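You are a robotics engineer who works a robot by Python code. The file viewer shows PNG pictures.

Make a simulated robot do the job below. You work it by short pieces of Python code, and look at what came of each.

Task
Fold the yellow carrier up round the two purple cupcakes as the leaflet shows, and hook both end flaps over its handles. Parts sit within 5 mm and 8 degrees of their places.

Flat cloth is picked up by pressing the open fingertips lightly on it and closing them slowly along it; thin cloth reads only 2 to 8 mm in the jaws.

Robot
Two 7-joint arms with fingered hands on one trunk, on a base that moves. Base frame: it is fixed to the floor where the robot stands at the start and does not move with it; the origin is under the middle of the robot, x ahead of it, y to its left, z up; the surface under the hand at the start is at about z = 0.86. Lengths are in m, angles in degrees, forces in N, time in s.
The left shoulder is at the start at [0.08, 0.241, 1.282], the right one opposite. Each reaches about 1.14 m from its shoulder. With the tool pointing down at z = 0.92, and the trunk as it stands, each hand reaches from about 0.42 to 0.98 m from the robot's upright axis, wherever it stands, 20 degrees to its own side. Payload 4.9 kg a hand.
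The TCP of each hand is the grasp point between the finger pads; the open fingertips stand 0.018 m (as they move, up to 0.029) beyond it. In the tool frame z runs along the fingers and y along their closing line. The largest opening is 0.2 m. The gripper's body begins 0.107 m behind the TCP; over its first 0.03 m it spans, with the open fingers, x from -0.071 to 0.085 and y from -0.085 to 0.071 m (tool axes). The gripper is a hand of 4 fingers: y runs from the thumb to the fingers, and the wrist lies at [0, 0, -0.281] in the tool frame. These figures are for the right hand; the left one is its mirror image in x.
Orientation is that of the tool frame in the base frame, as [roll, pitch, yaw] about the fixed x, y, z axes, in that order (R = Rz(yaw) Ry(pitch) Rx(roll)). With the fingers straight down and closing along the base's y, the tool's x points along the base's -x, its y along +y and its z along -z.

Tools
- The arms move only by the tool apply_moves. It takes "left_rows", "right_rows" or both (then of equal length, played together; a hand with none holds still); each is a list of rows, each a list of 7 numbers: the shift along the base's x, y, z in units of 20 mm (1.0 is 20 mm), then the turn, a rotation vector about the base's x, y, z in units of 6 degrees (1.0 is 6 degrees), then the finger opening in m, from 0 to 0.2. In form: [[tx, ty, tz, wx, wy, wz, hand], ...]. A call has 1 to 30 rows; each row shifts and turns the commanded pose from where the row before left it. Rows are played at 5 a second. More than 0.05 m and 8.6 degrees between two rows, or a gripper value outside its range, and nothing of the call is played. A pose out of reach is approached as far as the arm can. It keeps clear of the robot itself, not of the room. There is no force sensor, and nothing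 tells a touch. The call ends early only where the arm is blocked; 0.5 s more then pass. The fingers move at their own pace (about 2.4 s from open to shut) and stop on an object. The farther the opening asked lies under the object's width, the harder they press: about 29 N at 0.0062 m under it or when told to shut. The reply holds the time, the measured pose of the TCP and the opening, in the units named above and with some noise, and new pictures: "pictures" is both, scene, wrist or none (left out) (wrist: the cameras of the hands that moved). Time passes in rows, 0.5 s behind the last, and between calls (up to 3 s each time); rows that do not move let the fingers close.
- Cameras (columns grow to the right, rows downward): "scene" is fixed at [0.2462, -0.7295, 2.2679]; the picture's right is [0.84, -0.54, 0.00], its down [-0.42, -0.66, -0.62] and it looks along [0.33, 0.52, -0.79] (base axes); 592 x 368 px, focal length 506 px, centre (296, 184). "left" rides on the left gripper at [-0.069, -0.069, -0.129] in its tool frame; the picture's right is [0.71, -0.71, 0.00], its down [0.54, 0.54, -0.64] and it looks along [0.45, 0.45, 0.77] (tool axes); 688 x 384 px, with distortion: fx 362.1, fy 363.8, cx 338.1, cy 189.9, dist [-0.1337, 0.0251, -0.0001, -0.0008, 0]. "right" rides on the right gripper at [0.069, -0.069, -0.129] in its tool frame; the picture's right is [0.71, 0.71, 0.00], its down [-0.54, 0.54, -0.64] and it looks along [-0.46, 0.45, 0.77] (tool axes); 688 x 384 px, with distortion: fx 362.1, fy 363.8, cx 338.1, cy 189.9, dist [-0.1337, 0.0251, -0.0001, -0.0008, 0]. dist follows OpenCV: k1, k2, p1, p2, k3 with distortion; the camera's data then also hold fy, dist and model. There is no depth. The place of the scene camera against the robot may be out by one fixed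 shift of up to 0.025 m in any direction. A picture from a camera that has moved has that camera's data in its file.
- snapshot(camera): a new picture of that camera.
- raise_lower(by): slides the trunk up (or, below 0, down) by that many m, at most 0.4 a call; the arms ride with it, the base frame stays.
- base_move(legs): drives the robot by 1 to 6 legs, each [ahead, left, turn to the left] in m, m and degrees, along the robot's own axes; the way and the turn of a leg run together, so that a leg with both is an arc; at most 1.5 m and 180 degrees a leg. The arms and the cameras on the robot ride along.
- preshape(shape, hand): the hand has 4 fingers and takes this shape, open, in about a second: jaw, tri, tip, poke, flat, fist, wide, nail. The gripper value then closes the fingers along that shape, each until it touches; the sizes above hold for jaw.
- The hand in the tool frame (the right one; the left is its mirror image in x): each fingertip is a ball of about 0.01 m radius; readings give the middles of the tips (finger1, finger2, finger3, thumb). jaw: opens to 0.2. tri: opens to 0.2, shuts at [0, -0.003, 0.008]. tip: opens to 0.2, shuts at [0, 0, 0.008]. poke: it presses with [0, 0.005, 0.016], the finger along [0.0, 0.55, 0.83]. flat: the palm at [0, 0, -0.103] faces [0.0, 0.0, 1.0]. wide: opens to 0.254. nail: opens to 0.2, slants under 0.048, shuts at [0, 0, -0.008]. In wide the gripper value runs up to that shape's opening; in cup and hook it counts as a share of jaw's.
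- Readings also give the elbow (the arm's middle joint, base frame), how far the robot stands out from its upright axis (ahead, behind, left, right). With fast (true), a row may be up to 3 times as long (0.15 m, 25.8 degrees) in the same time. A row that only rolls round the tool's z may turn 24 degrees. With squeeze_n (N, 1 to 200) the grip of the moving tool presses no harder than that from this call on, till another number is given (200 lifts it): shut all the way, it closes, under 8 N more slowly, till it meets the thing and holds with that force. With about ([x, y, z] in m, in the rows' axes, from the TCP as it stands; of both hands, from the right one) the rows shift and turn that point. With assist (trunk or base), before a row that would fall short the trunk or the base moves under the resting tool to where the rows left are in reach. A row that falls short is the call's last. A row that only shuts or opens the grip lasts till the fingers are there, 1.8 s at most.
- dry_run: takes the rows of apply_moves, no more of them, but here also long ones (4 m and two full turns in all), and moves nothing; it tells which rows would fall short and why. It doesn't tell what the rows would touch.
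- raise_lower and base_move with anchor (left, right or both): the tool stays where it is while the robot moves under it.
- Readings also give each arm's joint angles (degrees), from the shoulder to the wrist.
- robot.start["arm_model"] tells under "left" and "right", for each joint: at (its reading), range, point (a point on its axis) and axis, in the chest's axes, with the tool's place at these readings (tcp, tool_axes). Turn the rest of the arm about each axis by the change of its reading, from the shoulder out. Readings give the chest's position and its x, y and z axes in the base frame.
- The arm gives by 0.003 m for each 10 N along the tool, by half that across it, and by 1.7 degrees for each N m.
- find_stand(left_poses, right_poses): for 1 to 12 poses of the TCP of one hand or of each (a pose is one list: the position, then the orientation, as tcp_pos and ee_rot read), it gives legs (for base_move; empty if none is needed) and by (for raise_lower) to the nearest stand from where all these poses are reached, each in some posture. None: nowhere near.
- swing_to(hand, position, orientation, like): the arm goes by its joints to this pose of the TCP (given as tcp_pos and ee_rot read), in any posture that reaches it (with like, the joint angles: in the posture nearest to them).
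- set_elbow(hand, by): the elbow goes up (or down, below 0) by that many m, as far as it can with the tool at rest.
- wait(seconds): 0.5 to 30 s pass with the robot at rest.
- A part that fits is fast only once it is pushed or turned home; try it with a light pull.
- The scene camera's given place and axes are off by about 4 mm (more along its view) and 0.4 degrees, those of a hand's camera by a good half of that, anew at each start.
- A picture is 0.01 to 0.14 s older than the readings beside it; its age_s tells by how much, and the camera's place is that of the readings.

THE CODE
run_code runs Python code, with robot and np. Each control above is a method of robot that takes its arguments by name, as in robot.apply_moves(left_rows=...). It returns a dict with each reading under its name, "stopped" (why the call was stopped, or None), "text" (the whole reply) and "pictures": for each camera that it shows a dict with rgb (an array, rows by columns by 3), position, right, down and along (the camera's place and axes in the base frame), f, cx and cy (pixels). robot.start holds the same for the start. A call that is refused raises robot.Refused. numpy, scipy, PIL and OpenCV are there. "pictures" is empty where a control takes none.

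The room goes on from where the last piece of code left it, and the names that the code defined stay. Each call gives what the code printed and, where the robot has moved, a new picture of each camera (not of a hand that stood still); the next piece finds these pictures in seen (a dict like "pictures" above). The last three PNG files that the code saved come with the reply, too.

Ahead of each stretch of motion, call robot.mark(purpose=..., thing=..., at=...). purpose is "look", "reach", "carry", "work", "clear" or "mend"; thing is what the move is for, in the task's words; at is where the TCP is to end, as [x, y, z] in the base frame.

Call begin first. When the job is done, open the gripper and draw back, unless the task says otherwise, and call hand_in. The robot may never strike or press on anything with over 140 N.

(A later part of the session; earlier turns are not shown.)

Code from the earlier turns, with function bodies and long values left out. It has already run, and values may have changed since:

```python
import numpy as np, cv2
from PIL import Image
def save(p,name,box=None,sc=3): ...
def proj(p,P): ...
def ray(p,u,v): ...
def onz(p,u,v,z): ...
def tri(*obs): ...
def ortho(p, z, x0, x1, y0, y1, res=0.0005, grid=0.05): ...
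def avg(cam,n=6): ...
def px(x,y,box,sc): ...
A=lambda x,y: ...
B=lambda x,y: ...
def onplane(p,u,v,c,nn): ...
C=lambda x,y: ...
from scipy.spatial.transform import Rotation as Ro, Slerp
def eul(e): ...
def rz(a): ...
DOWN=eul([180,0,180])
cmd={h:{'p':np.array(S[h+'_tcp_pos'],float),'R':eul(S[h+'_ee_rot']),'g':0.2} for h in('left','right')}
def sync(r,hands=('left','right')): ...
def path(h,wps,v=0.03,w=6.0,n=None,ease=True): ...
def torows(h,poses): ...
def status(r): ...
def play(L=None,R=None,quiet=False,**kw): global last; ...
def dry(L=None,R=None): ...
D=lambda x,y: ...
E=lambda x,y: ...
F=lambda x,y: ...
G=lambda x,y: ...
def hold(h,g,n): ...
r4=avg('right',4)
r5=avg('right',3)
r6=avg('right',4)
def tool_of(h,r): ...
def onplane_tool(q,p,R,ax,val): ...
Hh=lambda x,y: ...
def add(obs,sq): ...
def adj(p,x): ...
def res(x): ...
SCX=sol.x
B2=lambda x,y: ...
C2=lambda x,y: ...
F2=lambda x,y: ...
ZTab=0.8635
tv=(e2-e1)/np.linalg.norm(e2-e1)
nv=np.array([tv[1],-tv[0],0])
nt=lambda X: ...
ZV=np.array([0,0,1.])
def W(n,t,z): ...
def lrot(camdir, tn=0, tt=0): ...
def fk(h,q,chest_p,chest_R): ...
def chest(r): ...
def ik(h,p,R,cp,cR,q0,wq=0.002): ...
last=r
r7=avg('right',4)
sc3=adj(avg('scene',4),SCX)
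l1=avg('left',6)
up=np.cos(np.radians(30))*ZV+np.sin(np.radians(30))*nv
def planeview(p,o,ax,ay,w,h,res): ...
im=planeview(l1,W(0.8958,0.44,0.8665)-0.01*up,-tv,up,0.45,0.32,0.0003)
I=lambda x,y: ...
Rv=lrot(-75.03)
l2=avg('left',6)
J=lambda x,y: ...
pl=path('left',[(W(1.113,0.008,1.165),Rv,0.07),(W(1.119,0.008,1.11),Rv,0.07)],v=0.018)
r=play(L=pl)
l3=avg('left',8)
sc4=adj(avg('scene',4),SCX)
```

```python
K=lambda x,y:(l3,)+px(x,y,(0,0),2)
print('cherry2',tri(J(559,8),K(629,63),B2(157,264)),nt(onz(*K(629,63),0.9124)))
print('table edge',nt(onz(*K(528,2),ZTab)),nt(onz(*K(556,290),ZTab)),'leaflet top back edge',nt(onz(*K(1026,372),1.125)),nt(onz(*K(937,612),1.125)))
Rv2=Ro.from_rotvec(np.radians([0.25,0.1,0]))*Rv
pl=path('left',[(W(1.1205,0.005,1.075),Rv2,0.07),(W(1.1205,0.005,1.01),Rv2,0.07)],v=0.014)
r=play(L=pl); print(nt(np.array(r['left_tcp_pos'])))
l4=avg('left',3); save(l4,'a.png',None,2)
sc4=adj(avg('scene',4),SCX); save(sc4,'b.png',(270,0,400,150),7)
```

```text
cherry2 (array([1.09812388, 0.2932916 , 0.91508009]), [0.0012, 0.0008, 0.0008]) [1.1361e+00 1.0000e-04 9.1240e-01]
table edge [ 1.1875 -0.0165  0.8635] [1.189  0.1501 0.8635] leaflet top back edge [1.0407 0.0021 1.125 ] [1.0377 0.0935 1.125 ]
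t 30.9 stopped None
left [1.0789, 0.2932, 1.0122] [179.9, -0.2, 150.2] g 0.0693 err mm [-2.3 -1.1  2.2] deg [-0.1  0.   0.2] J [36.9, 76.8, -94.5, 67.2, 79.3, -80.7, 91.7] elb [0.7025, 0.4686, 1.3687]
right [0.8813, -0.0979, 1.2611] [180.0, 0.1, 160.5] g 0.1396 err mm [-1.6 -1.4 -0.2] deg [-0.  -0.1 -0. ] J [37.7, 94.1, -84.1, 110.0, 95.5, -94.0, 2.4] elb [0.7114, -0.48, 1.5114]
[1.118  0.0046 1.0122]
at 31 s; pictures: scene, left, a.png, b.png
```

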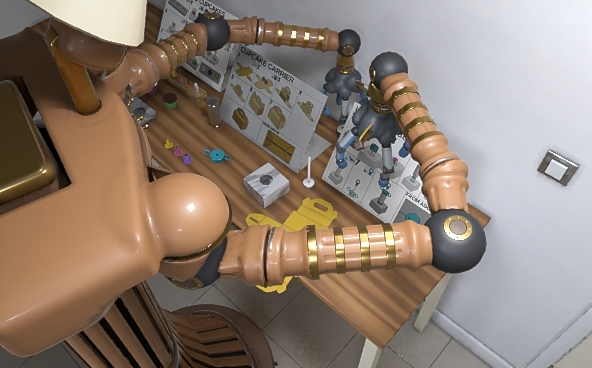

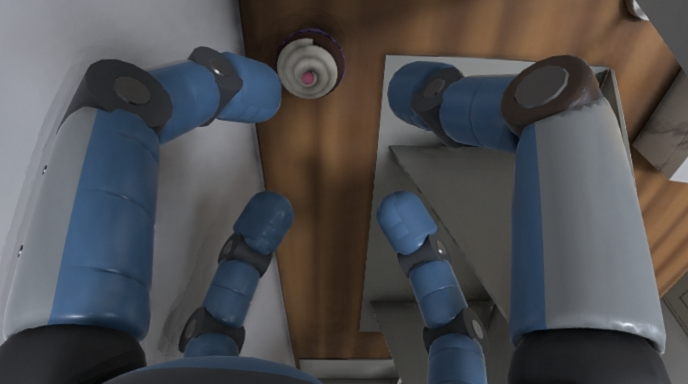

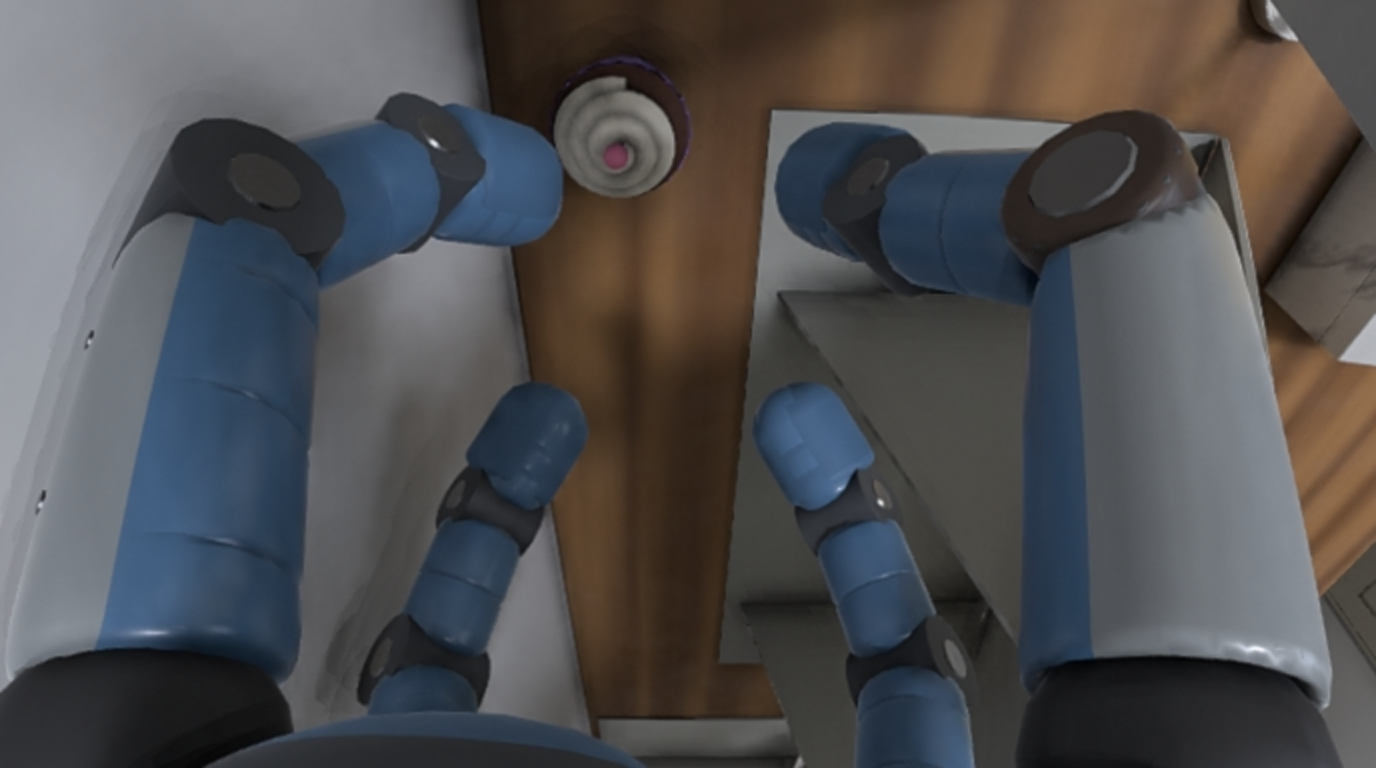

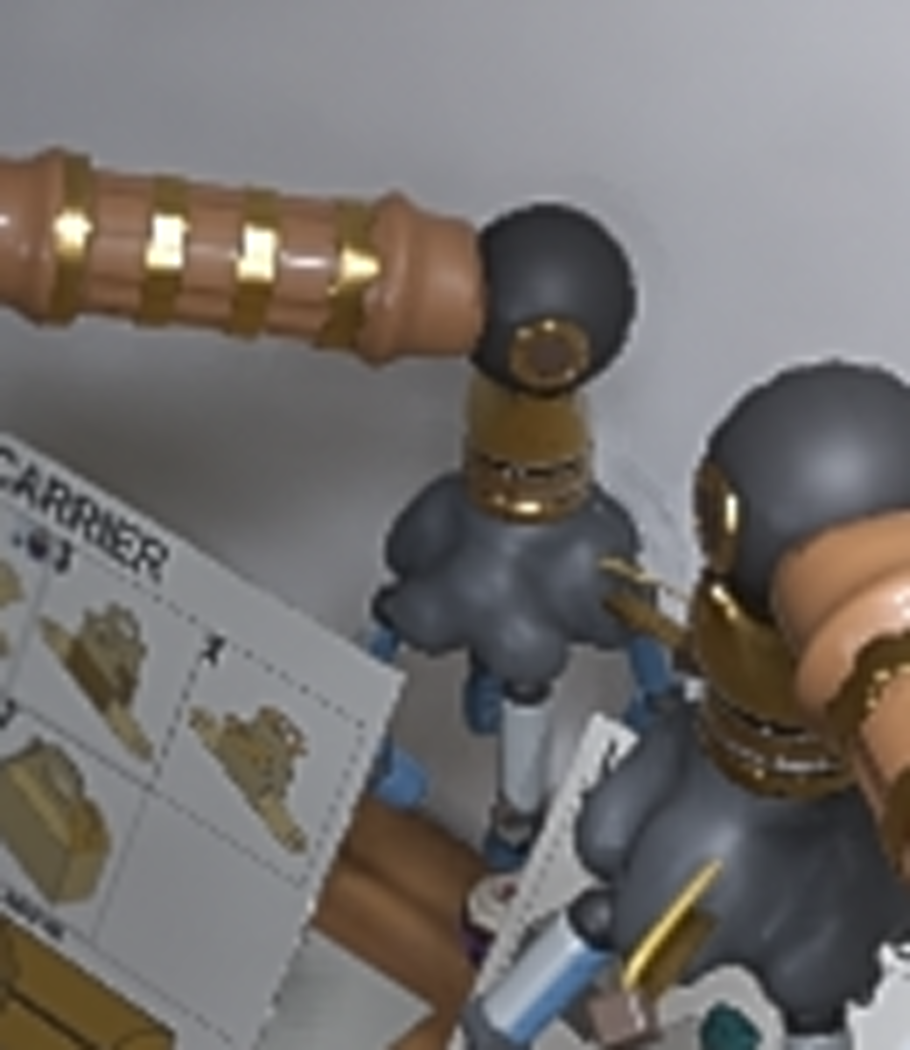

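```python
L4=lambda x,y:(l4,)+px(x,y,(0,0),2)
X,e=tri(J(559,8),K(629,63),L4(616,156)); print(nt(X),e, nt(onz(*L4(616,156),0.9124)), nt(onz(*L4(478,2),ZTab)),nt(onz(*L4(530,380),ZTab)))
bias=W(0.0023,0.0006,-0.0015)
tilt=lambda a: Ro.from_rotvec(-np.radians(a)*tv)*Rv2
pl=path('left',[(W(1.117,0.004,0.985)+bias,Rv2,0.07),(W(1.117,0.003,0.95)+bias,Rv2,0.07)],v=0.012)
r=play(L=pl); print(nt(np.array(r['left_tcp_pos'])))
ok=r['stopped'] is None and np.linalg.norm(np.array(r['left_tcp_pos'])-W(1.117,0.003,0.95))<0.002
print(ok)
if ok:
    pl=path('left',[(W(1.121,0.001,0.925)+bias,tilt(4.5),0.07),(W(1.125,0.000,0.891)+bias,tilt(9),0.07)],v=0.012)
    r=play(L=pl); print(nt(np.array(r['left_tcp_pos'])),r['left_fingertips'])
l5=avg('left',3); save(l5,'a.png',None,2)
sc4=adj(avg('scene',4),SCX); save(sc4,'b.png',(270,0,400,150),7)
```

```text
[ 1.136  -0.0034  0.9263] [0.0004, 0.0009, 0.0007] [1.1379 0.0025 0.9124] [ 1.1892 -0.0366  0.8635] [1.191  0.1401 0.8635]
t 32.7 stopped None
left [1.0784, 0.2902, 0.9492] [179.9, -0.2, 150.2] g 0.0693 err mm [-2.  -2.4  0.7] deg [-0.1  0.   0.2] J [35.1, 73.2, -96.6, 62.8, 77.6, -76.5, 90.2] elb [0.7041, 0.454, 1.3374]
right [0.8812, -0.0979, 1.2611] [180.0, 0.1, 160.5] g 0.1396 err mm [-1.7 -1.4 -0.2] deg [-0.  -0.1 -0. ] J [37.7, 94.4, -83.8, 109.9, 95.8, -94.2, 2.3] elb [0.71, -0.4776, 1.509]
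[1.1168 0.0018 0.9492]
True
t 34.5 stopped None
left [1.0849, 0.2916, 0.8894] [173.9, 6.3, 150.0] g 0.0691 err mm [-4.  -0.2 -0.1] deg [-0.5  0.1  0.3] J [36.7, 69.0, -100.5, 65.5, 67.1, -66.3, 95.9] elb [0.6897, 0.4583, 1.3051]
right [0.8813, -0.0979, 1.2611] [180.0, 0.1, 160.5] g 0.1396 err mm [-1.6 -1.4 -0.2] deg [-0.  -0.1 -0. ] J [37.7, 94.1, -84.1, 110.0, 95.5, -94.0, 2.3] elb [0.7132, -0.4761, 1.5109]
[1.1234 0.0015 0.8894] [[-0.0449, 0.0003, 0.0082], [-0.0007, 0.0445, 0.0082], [0.0455, -0.0001, 0.0078], [-0.0006, -0.0447, 0.0079]]
at 34 s; pictures: scene, left, a.png, b.png
```

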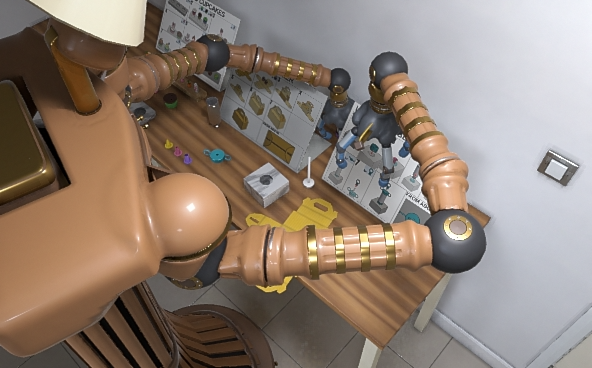

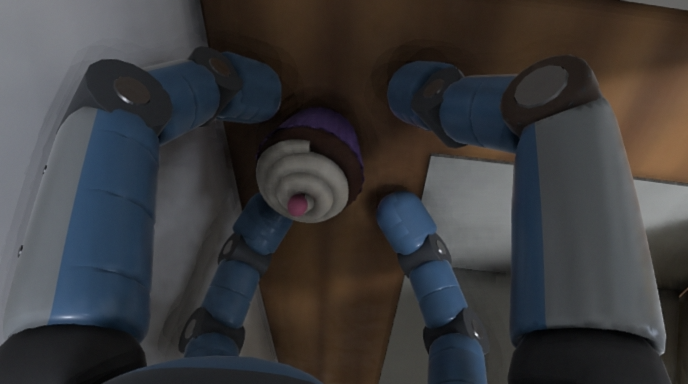

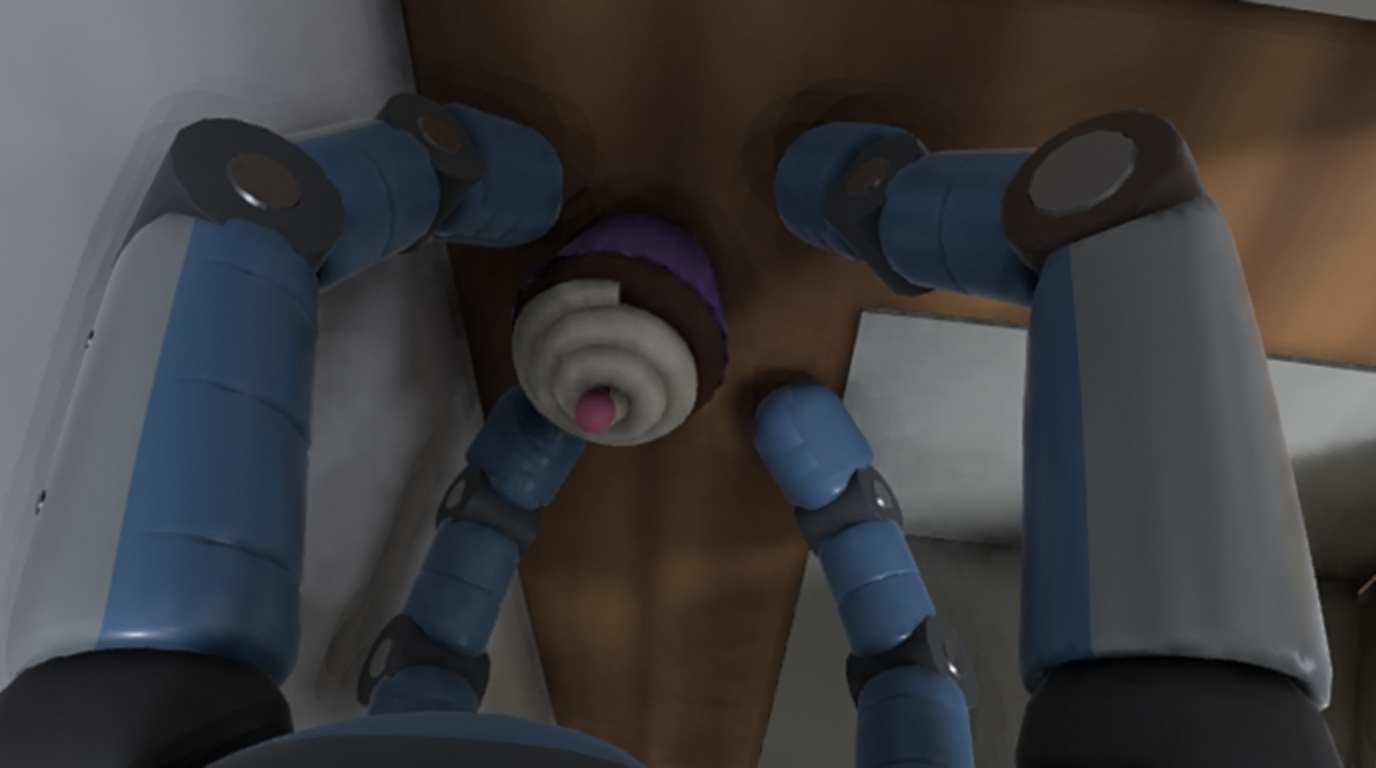

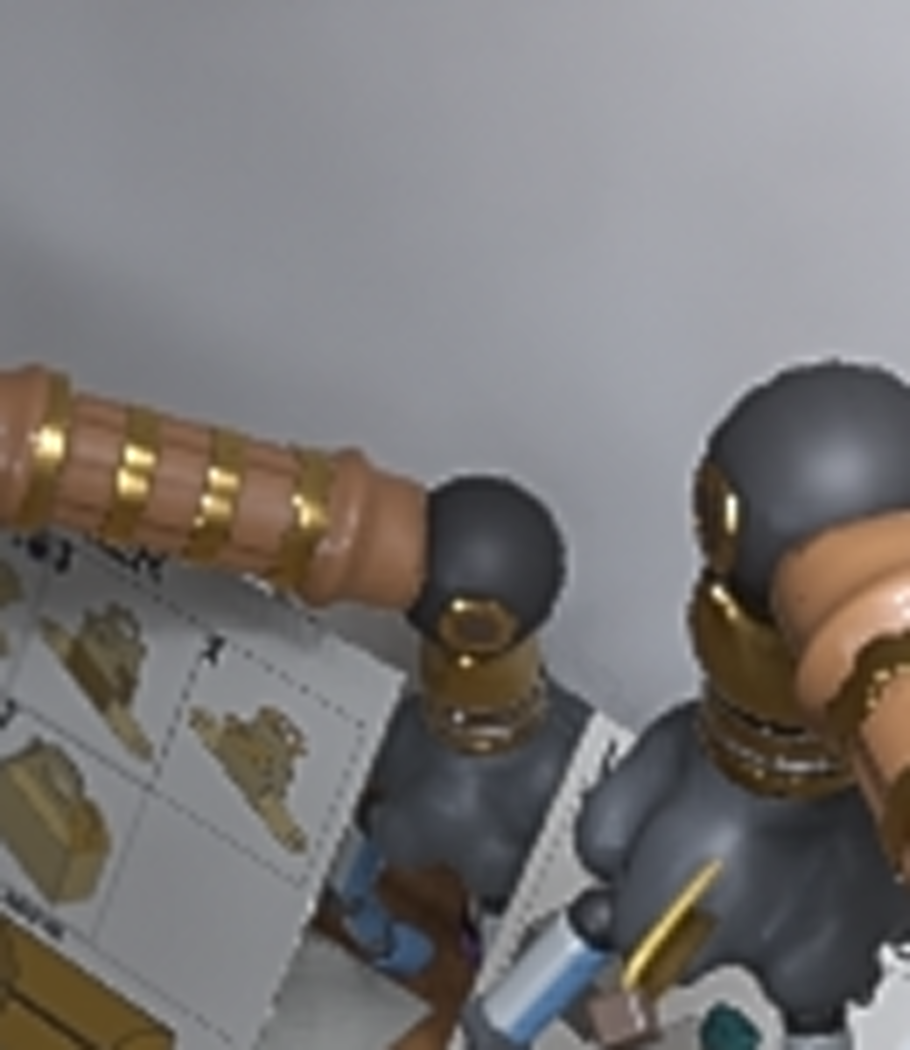

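```python
robot.mark(purpose='work',thing='second purple cupcake (draw it off the wall)',at=[float(x) for x in W(1.105,0.001,0.888)])
pl=hold('left',0.061,1); cmd['left']['g']=0.061
pl+=path('left',[(W(1.105,0.001,0.888)+bias,Rv2,0.061)],v=0.005,w=2)
r=play(L=pl,squeeze_n=6); print(nt(np.array(r['left_tcp_pos'])),r['left_fingertips'])
l6=avg('left',3); save(l6,'a.png',None,2)
```

```text
t 36.8 stopped None
left [1.0674, 0.2863, 0.8867] [180.0, -0.2, 150.2] g 0.0606 err mm [-1.9 -1.3  0.2] deg [-0.2  0.1  0.2] J [33.5, 69.3, -98.8, 58.8, 75.8, -72.1, 89.2] elb [0.7025, 0.4364, 1.3052]
right [0.8814, -0.0981, 1.261] [179.9, 0.1, 160.5] g 0.1396 err mm [-1.5 -1.6 -0.3] deg [ 0.1 -0.1  0. ] J [37.7, 94.3, -83.9, 109.9, 95.7, -94.1, 2.3] elb [0.7117, -0.4804, 1.5108]
[1.1051e+00 9.0000e-04 8.8670e-01] [[-0.0415, 0.0006, 0.0081], [-0.0001, 0.041, 0.0079], [0.0399, 0.0003, 0.0085], [0.0004, -0.0407, 0.0077]]
at 37 s; pictures: scene, left, a.png
```

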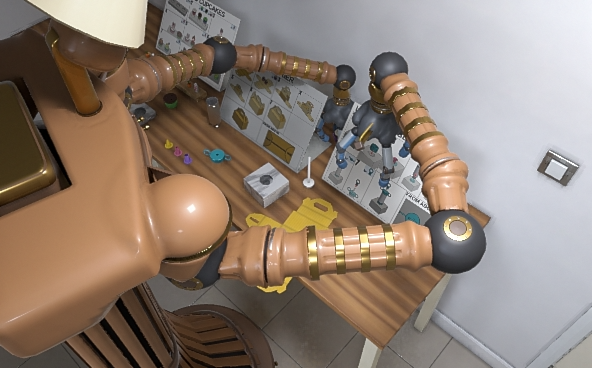

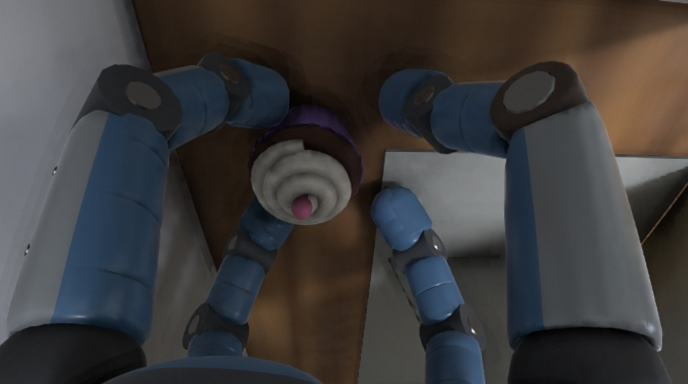

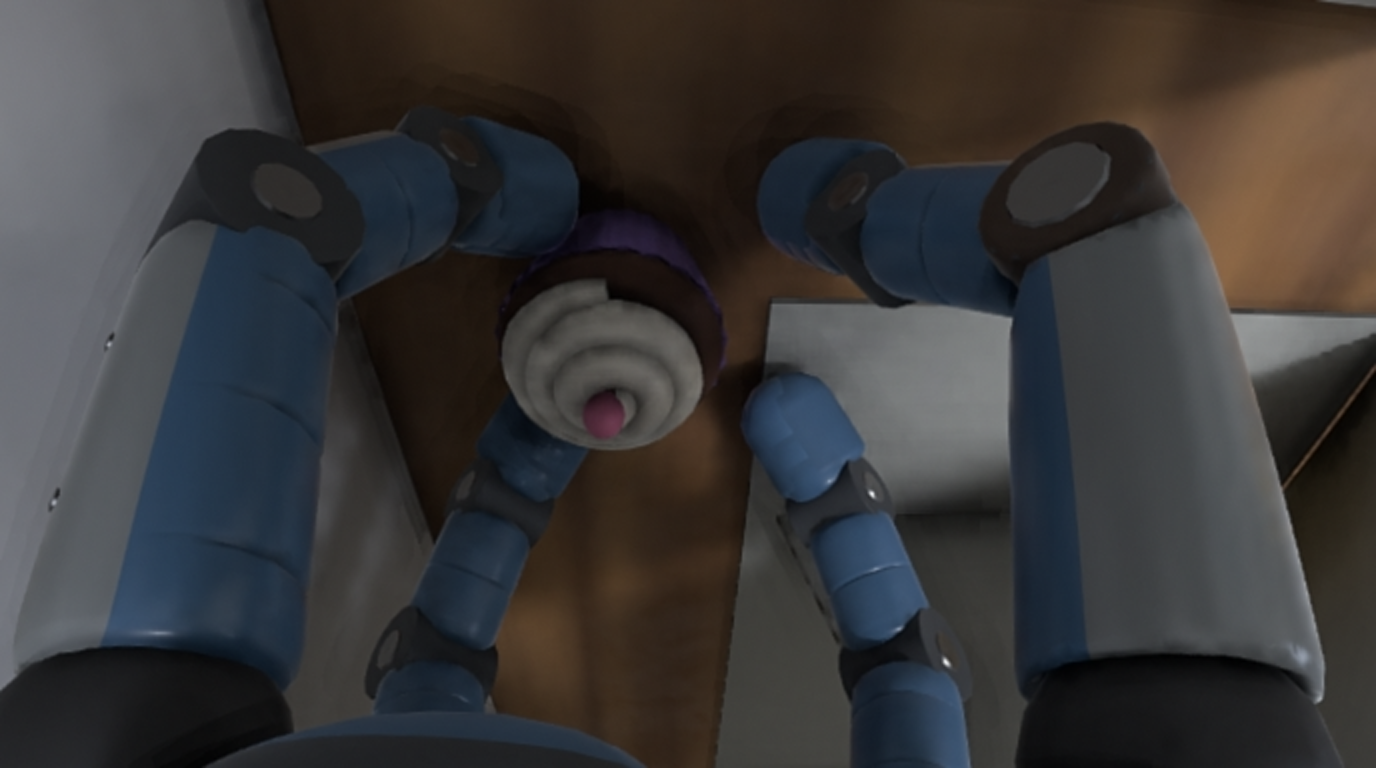

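```python
X=onz(l6,*px(604,413,(0,0),2),0.9124); print(nt(X))
robot.mark(purpose='reach',thing='second purple cupcake',at=[float(x) for x in W(1.1175,0.001,0.889)])
pl=path('left',[(W(1.1175,0.001,0.889)+bias,Rv2,0.061)],v=0.007,ease=False)
r=play(L=pl,quiet=True)
r=play(L=hold('left',0.0,1),squeeze_n=6); print(nt(np.array(r['left_tcp_pos'])),r['left_fingertips'])
zgrip2=r['left_tcp_pos'][2]
l7=avg('left',3); save(l7,'a.png',None,2)
```

```text
[ 1.121  -0.0024  0.9124]
t 39.4 stopped None
left [1.0791, 0.2884, 0.8869] [180.0, -0.2, 150.2] g 0.0431 err mm [-2.3 -2.4 -0.6] deg [-0.2  0.1  0.2] J [31.9, 69.2, -97.8, 55.2, 76.4, -72.0, 87.0] elb [0.7082, 0.4255, 1.3057]
right [0.8814, -0.098, 1.261] [179.9, 0.1, 160.5] g 0.1396 err mm [-1.5 -1.5 -0.3] deg [ 0.1 -0.1  0. ] J [37.7, 94.3, -83.9, 109.9, 95.7, -94.1, 2.3] elb [0.7117, -0.4804, 1.5108]
[ 1.117e+00 -1.000e-04  8.869e-01] [[-0.0309, -0.0002, 0.0084], [-0.0004, 0.0303, 0.0078], [0.0314, -0.0002, 0.0078], [-0.0002, -0.0316, 0.0078]]
at 39 s; pictures: scene, left, a.png
```

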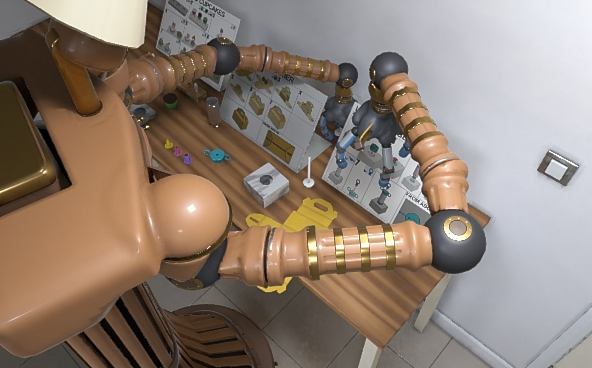

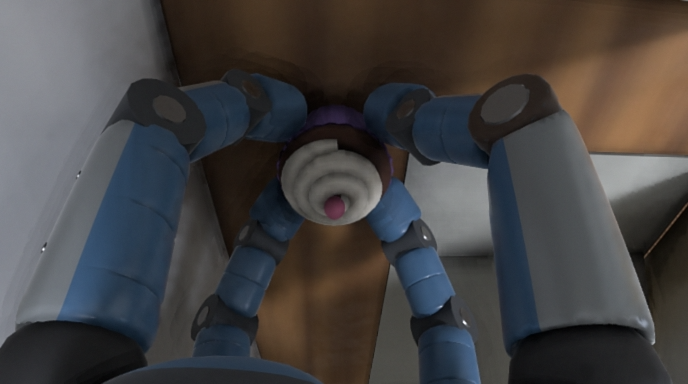

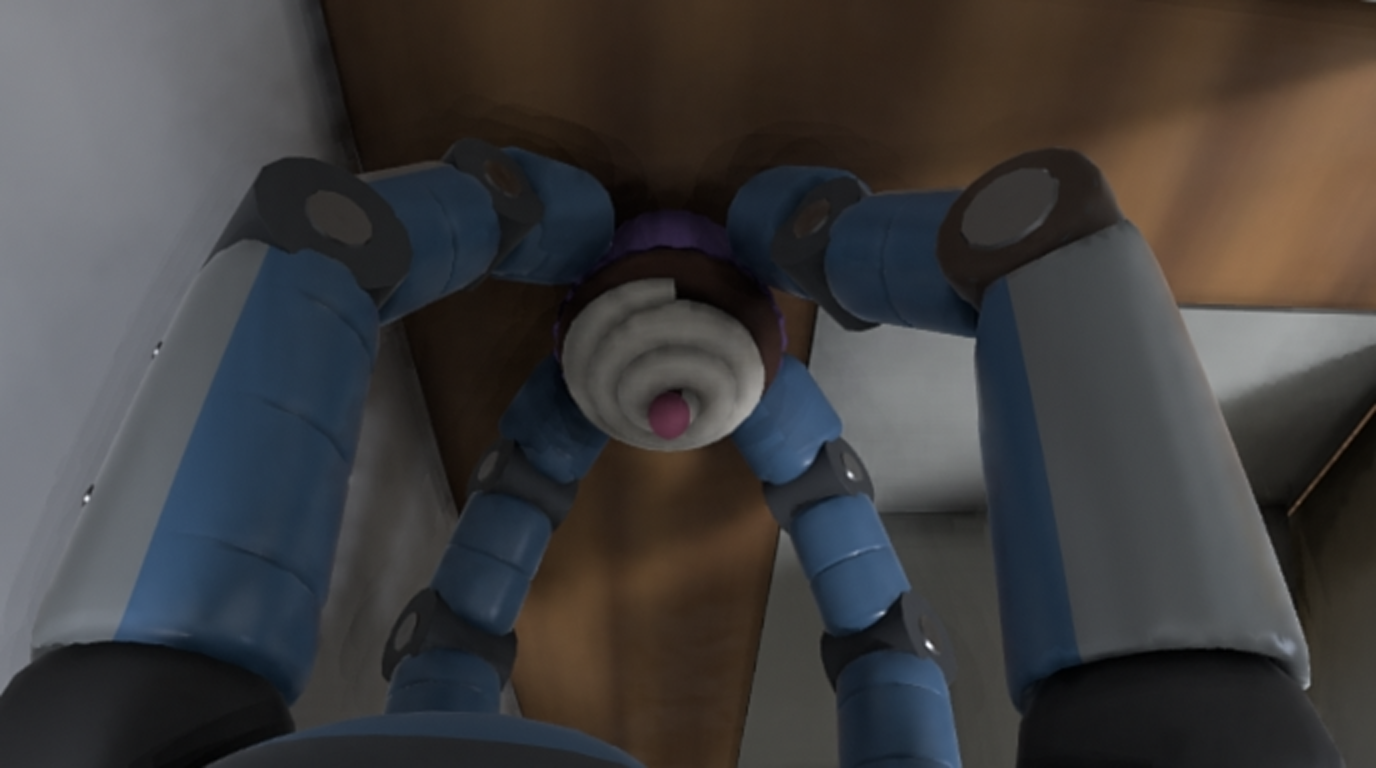

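```python
robot.mark(purpose='carry',thing='second purple cupcake',at=[0.6885,0.0268,0.889])
pl=path('left',[(W(1.117,0.003,0.93)+bias,Rv2,0.0),(W(1.1175,0.004,1.02)+bias,Rv2,0.0),(W(1.1175,0.004,1.10)+bias,Rv2,0.0),(W(1.112,0.004,1.19)+bias,Rv2,0.0)],v=0.016)
r=play(L=pl); print(nt(np.array(r['left_tcp_pos'])))
BX={'c':np.array([0.7019,-0.0014,0.865]),'yaw':25.2}
def axes():
    y=np.radians(BX['yaw']); return np.array([np.cos(y),np.sin(y),0]),np.array([-np.sin(y),np.cos(y),0])
def Bw(a,b,h=0):
    av,bv=axes(); return BX['c']+a*av+b*bv+h*ZV
def toB(X):
    av,bv=axes(); d=np.asarray(X)-BX['c']; return np.array([d@av,d@bv,d[2]])
def bview(p,a0,a1,b0,b1,h=0,res=0.00025,grid=0.01,gain=1.0):
    aa=np.arange(a1,a0,-res); bb=np.arange(b1,b0,-res); Bm,Am=np.meshgrid(bb,aa)
    av,bv=axes(); P=BX['c']+Am[...,None]*av+Bm[...,None]*bv+h*ZV
    uv=proj(p,P).astype(np.float32); im=cv2.remap(p['rgb'],uv[...,0],uv[...,1],cv2.INTER_CUBIC)
    im=np.clip(im*gain,0,255).astype(np.uint8); ov=im.copy()
    if grid:
        for x in np.arange(np.ceil(a0/grid)*grid,a1,grid):
            r_=int(round((a1-x)/res)); cv2.line(ov,(0,r_),(im.shape[1],r_),(0,255,255),1)
            for q in(im,ov): cv2.putText(q,'%d'%round(x*1000),(2,r_-2),0,0.4,(255,255,255),1)
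        for y in np.arange(np.ceil(b0/grid)*grid,b1,grid):
            c_=int(round((b1-y)/res)); cv2.line(ov,(c_,0),(c_,im.shape[0]),(0,255,255),1)
            for q in(im,ov): cv2.putText(q,'%d'%round(y*1000),(c_+1,12),0,0.4,(255,255,255),1)
    return cv2.addWeighted(im,0.75,ov,0.25,0)
Image.fromarray(bview(r6,-0.2,0.2,-0.21,0.21,res=0.0003,grid=0.02)).save('a.png')
Image.fromarray(bview(r5,0.09,0.2,-0.08,0.08,res=0.000125)).save('b.png')
Image.fromarray(bview(r4,-0.05,0.05,0.06,0.21,res=0.000125)).save('c.png')
```

```text
t 44.6 stopped None
left [1.0731, 0.2922, 1.1904] [180.0, -0.2, 150.2] g 0.044 err mm [-2.2 -0.1  1.9] deg [-0.2  0.1  0.2] J [39.3, 89.8, -88.5, 74.6, 89.1, -91.3, 95.4] elb [0.7056, 0.4917, 1.4665]
right [0.8813, -0.0977, 1.2611] [180.0, 0.1, 160.5] g 0.1396 err mm [-1.6 -1.2 -0.2] deg [-0.  -0.1 -0. ] J [37.6, 94.7, -83.4, 109.8, 96.2, -94.4, 2.3] elb [0.7103, -0.4793, 1.5061]
[1.1122 0.0051 1.1904]
at 45 s; pictures: scene, left, a.png, b.png, c.png
```

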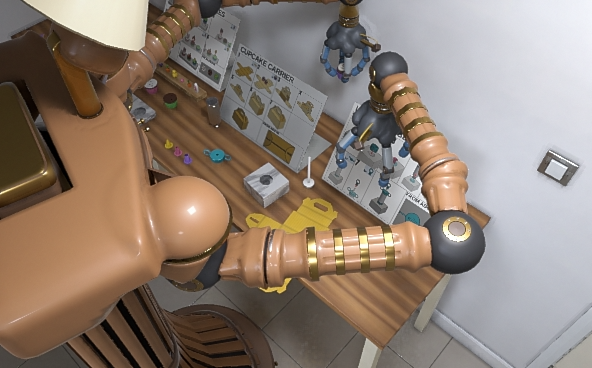

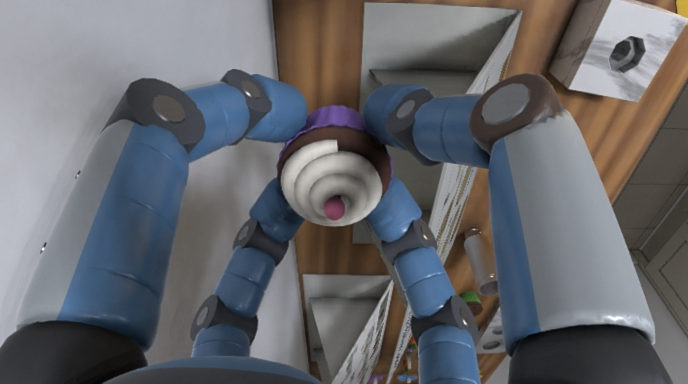

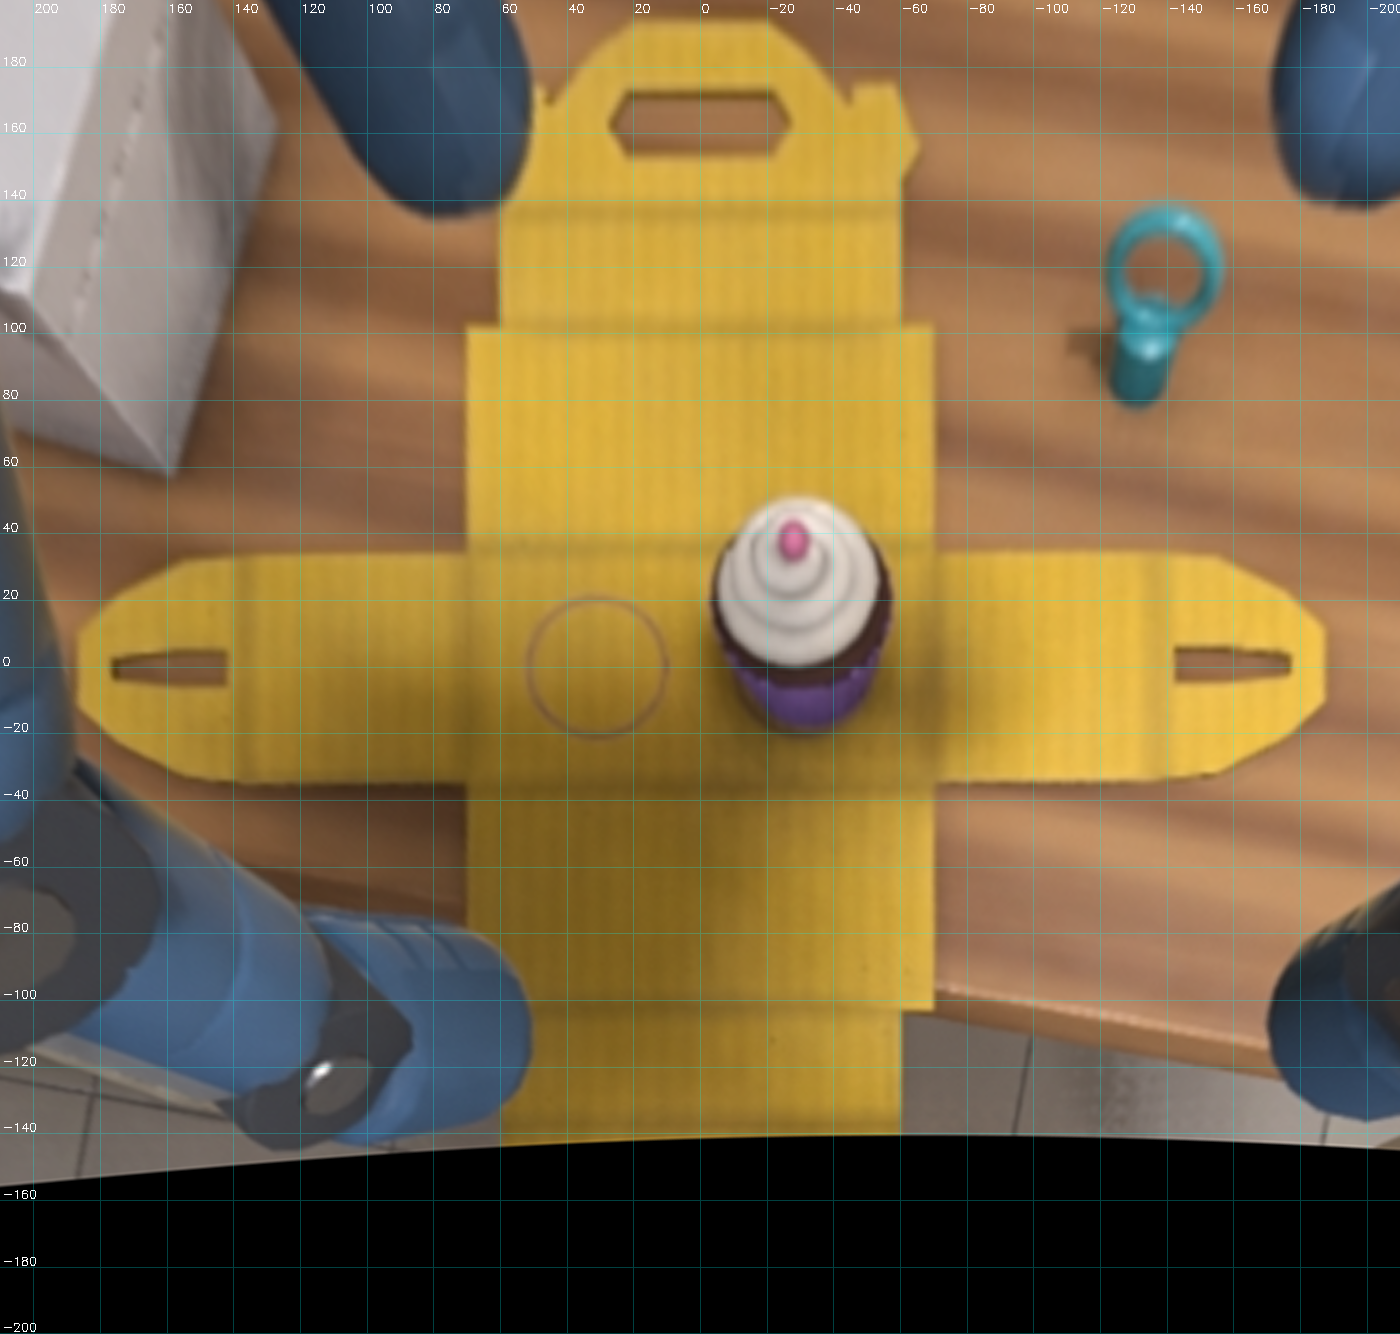

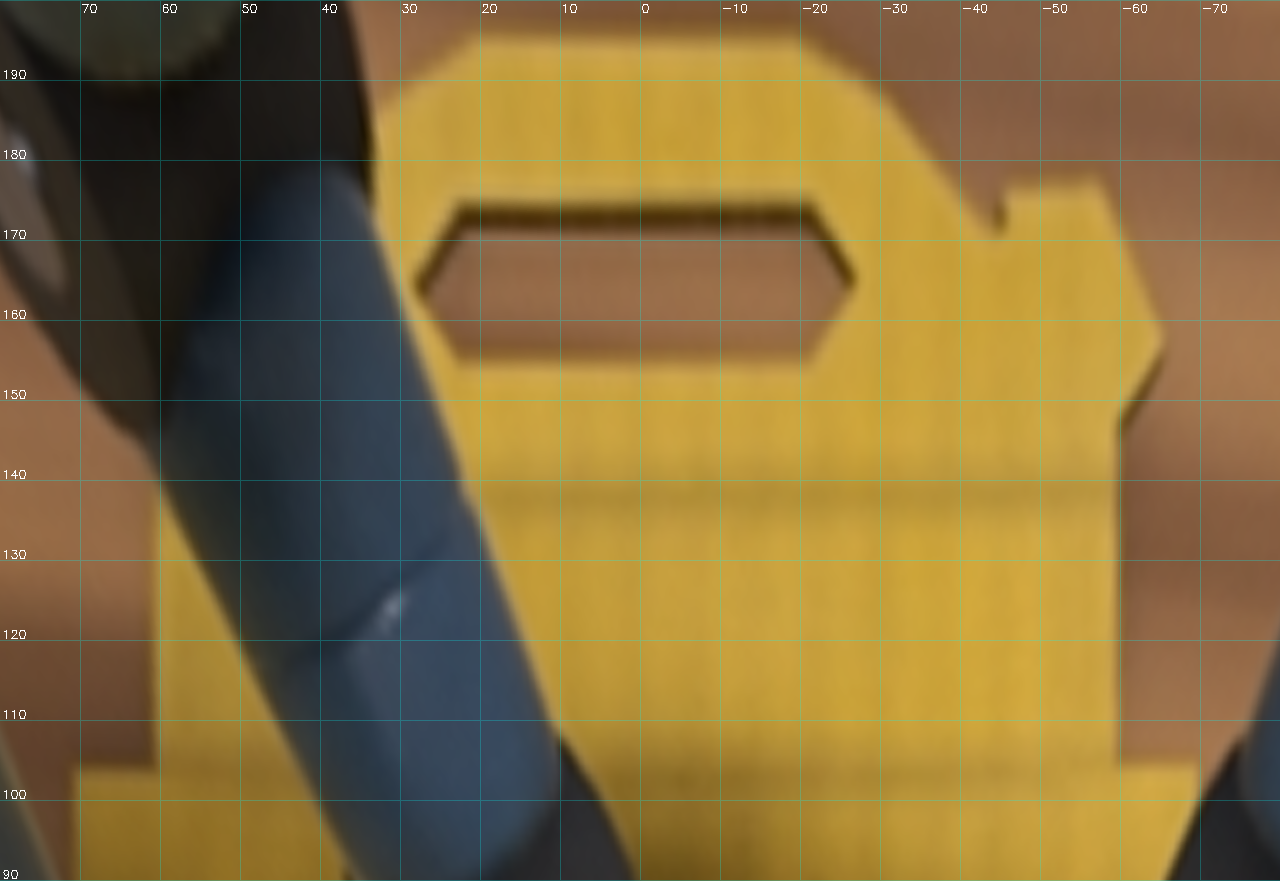

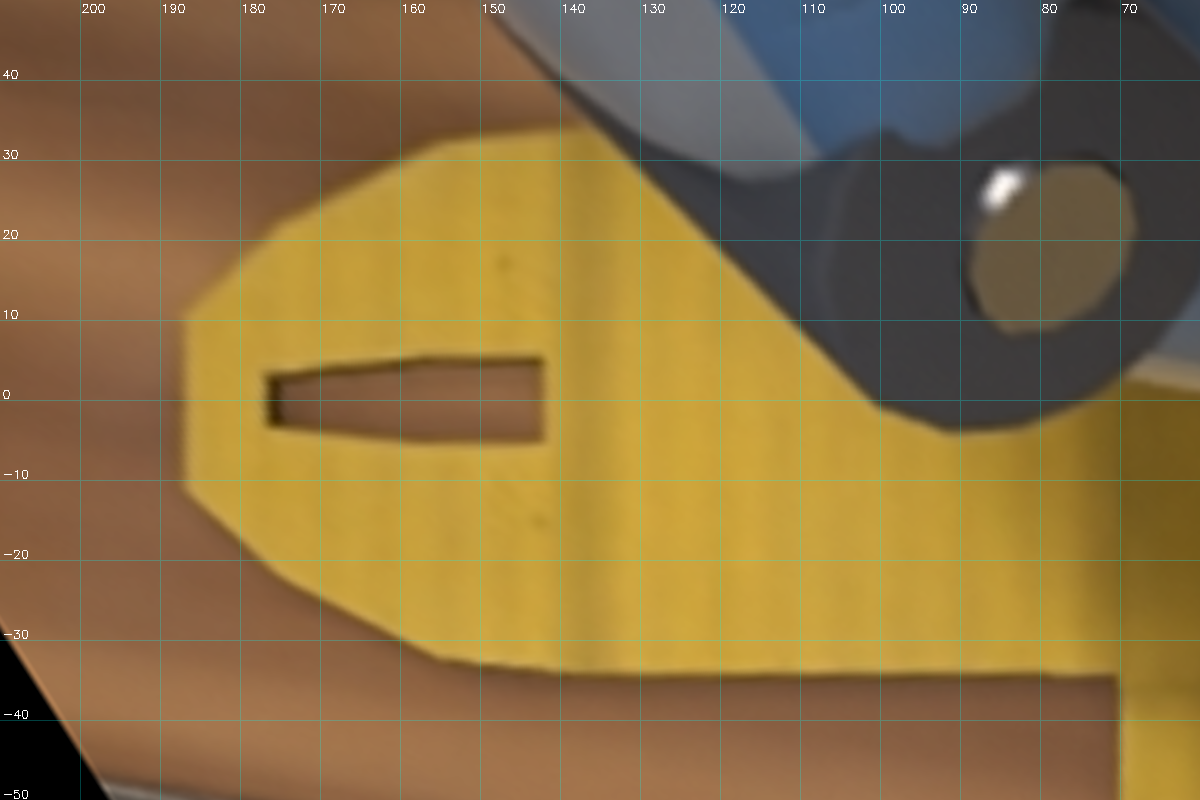

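```python
x,y,hd=last['robot x, y, heading']; av,bv=axes()
tgt=BX['c']-0.60*av; th=25.2-hd
d=rz(-(hd+th/2)).apply([tgt[0]-x,tgt[1]-y,0])/np.sinc(np.radians(th)/2/np.pi)
print(d,th)
r=robot.base_move(legs=[[float(d[0]),float(d[1]),float(th)]]); print(r['stopped'],r['robot x, y, heading'],r['left_tcp_pos'],r['right_tcp_pos'])
r=robot.raise_lower(by=-0.12); last=r; sync(r); print(r['text'])
```

```text
[-0.15108799 -0.23167082  0.        ] 25.0
None [0.1586, -0.2564, 25.4] [0.7739, 0.3563, 1.1911] [0.7683, -0.0773, 1.2614]
t: 49.1
left_tcp_pos: [0.7738, 0.3578, 1.0712]
left_ee_rot: [179.8, -0.2, 175.6]
left_grip_width: 0.0443
left_shape: jaw
left_fingertips: [[-0.0306, -0.0012, 0.0078], [-0.0004, 0.0303, 0.0078], [0.0313, -0.0003, 0.0078], [-0.0002, -0.0316, 0.0078]]
left_joint angles: [39.2, 89.4, -88.2, 74.5, 88.6, -91.5, 95.3]
left_elbow: [0.3548, 0.3806, 1.3467]
right_tcp_pos: [0.7664, -0.0761, 1.1414]
right_ee_rot: [179.9, 0.1, -174.1]
right_grip_width: 0.1396
right_shape: jaw
right_fingertips: [[0.0785, 0.0001, 0.0088], [-0.0001, 0.0792, 0.0092], [-0.0803, -0.0007, 0.0092], [0.0002, -0.0787, 0.0083]]
right_joint angles: [37.7, 94.3, -83.5, 109.9, 95.9, -94.4, 2.4]
right_elbow: [0.7771, -0.4945, 1.3862]
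trunk travel left (down, up): [-0.365, 0.475]
robot x, y, heading: [0.1588, -0.2562, 25.4]
stands out: [0.898, 0.3, 0.57, 0.553]
chest position: [0.163, -0.2534, 1.3496]
chest axes: [[0.9021, 0.4316, -0.0053], [-0.4316, 0.9021, -0.0005], [0.0045, 0.0027, 1.0]]
at 49 s; pictures: scene, right, left
```

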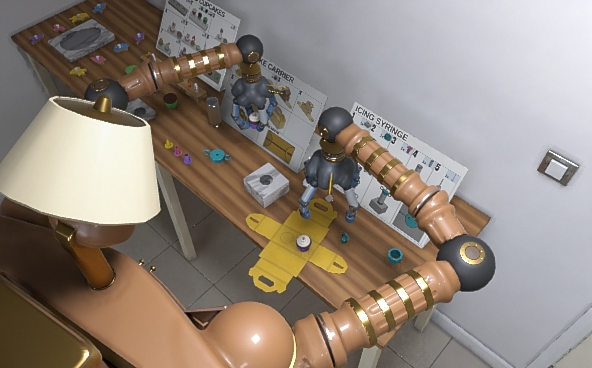

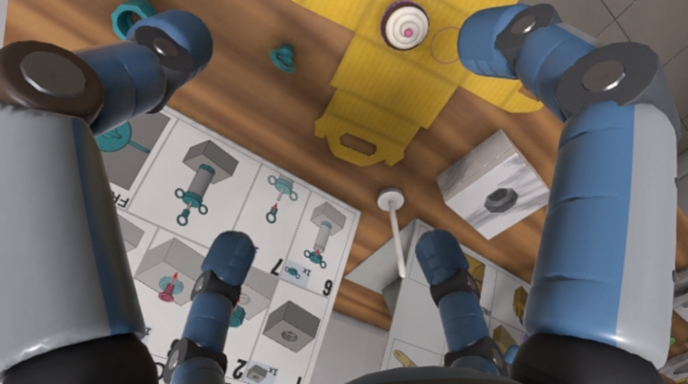

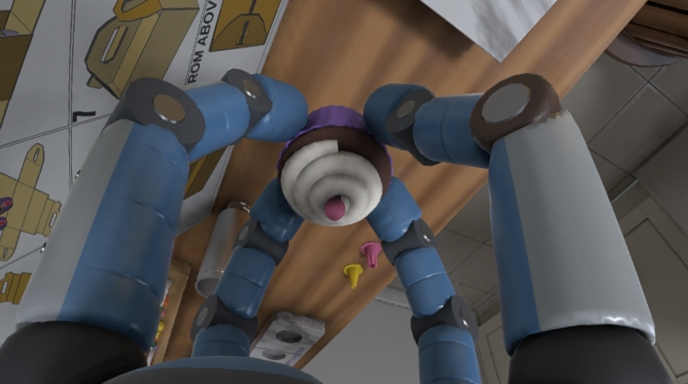

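```python
l8=avg('left',4)
im=planeview(l8,W(0.8958,0.27,0.8665)+0.02*up,-tv,up,0.2,0.2,0.0002)
Image.fromarray(np.clip(im*1.6,0,255).astype(np.uint8)).save('c.png')
def Rb(ydir,la=0,lb=0):
    """tool y toward box azimuth ydir (0=+a, 90=+b); wrist leans by la toward +a and by lb toward +b"""
    av,bv=axes(); R=rz(BX['yaw']+ydir-90)*DOWN
    v=np.radians(la)*bv-np.radians(lb)*av
    return Ro.from_rotvec(v)*R
# left: camera toward -a  -> tool y at box azimuth 315
RLp=Rb(315); print(RLp.apply([-0.069,-0.069,0])@np.c_[axes()])
RRf=Rb(180)
cL=Bw(0,0.031)
pl=path('left',[(Bw(0.03,0.17,0.17),rz(-55)*cmd['left']['R'],0.0),(Bw(0,0.031,0.09),RLp,0.0)],v=0.028)
cmd['right']['g']=0.035
pr=path('right',[(Bw(0.12,-0.2,0.27),rz(35)*cmd['right']['R'],0.035),(Bw(0.15,-0.22,0.2),RRf,0.035)],n=len(pl))
dry(L=pl,R=pr)
for h,pp in(('left',pl),('right',pr)):
    q=last[h+'_joint angles']
    for x in pp[::4]+pp[-1:]: q,e,a_,pts=ik(h,x[0],x[1],*chest(last),q)
    print(h,q.round(),e)
print([ (round(float(np.linalg.norm((a[0]-b[0])[:2])),3)) for a,b in zip(pl,pr)])
```

```text
[-9.75807358e-02  1.69064110e-18]
every row is in reach
left fingertips at the last pose, as now bent (base frame): [[0.677, -0.003, 0.946], [0.717, 0.016, 0.946], [0.699, 0.055, 0.946], [0.659, 0.037, 0.946]]
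right fingertips at the last pose, as now bent (base frame): [[0.966, -0.208, 1.057], [0.861, -0.17, 1.056], [0.898, -0.064, 1.056], [1.004, -0.103, 1.057]]
left [ 29.  83. -99. 108.  80. -84.  34.] 8.50052594423854e-07
right [  41.   88.  -89.   89.   88.  -91. -132.] 7.372823547928373e-07
[0.431, 0.426, 0.424, 0.427, 0.429, 0.429, 0.423, 0.416, 0.407, 0.398, 0.388, 0.378, 0.368, 0.358, 0.347, 0.336, 0.324, 0.31, 0.298, 0.292]
at 49 s; pictures: scene, c.png
```

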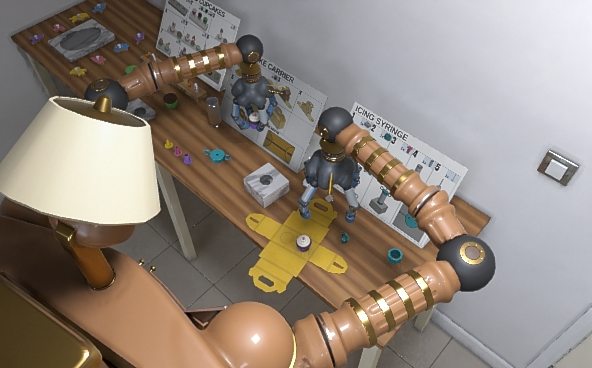

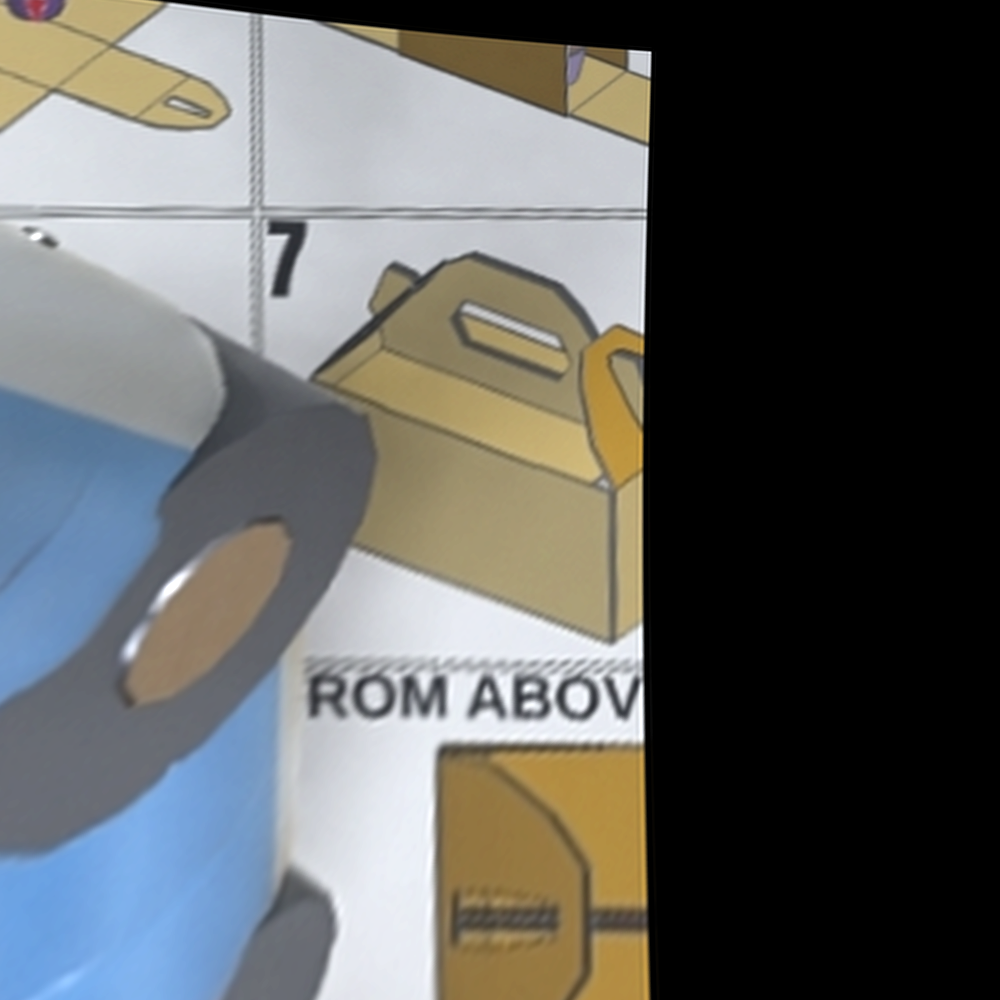

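```python
r=robot.preshape(shape='nail',hand='right'); print(r['right_fingertips'],r['right_grip_width'])
robot.mark(purpose='carry',thing='second purple cupcake',at=[float(x) for x in Bw(0,0.031,0.024)])
r=play(L=pl,R=pr); print(r['right_fingertips'])
l9=avg('left',4); r8=avg('right',4); sc5=adj(avg('scene',4),SCX)
Image.fromarray(bview(l9,-0.07,0.2,-0.2,0.2,res=0.0003,grid=0.02,gain=1.3)).save('a.png')
save(r8,'b.png',None,2); save(sc5,'c.png',(220,80,460,280),5)
```

```text
[[0.1391, 0.0002, -0.0075], [0.0004, 0.1091, 0.0074], [-0.1389, -0.0002, -0.0084], [-0.0002, -0.1088, 0.0082]] 0.1938
t 55.4 stopped None
left [0.6878, 0.0257, 0.9533] [179.8, 0.2, 70.3] g 0.0437 err mm [-0.9 -0.9 -1.7] deg [-0.3 -0.1  0.1] J [29.7, 83.7, -98.7, 109.1, 80.9, -83.6, 35.1] elb [0.4115, 0.3396, 1.2889]
right [0.9315, -0.1366, 1.0652] [179.8, 0.0, -64.7] g 0.0361 err mm [ 0.2 -0.   0.2] deg [-0.1  0.2  0.1] J [41.7, 89.1, -88.2, 90.4, 89.0, -91.7, -131.0] elb [0.7758, -0.5249, 1.3377]
[[0.1457, -0.0002, -0.0129], [0.0001, 0.0272, -0.0077], [-0.1461, -0.0003, -0.0125], [-0.0002, -0.0266, -0.0082]]
at 55 s; pictures: scene, right, left, a.png, b.png, c.png
```

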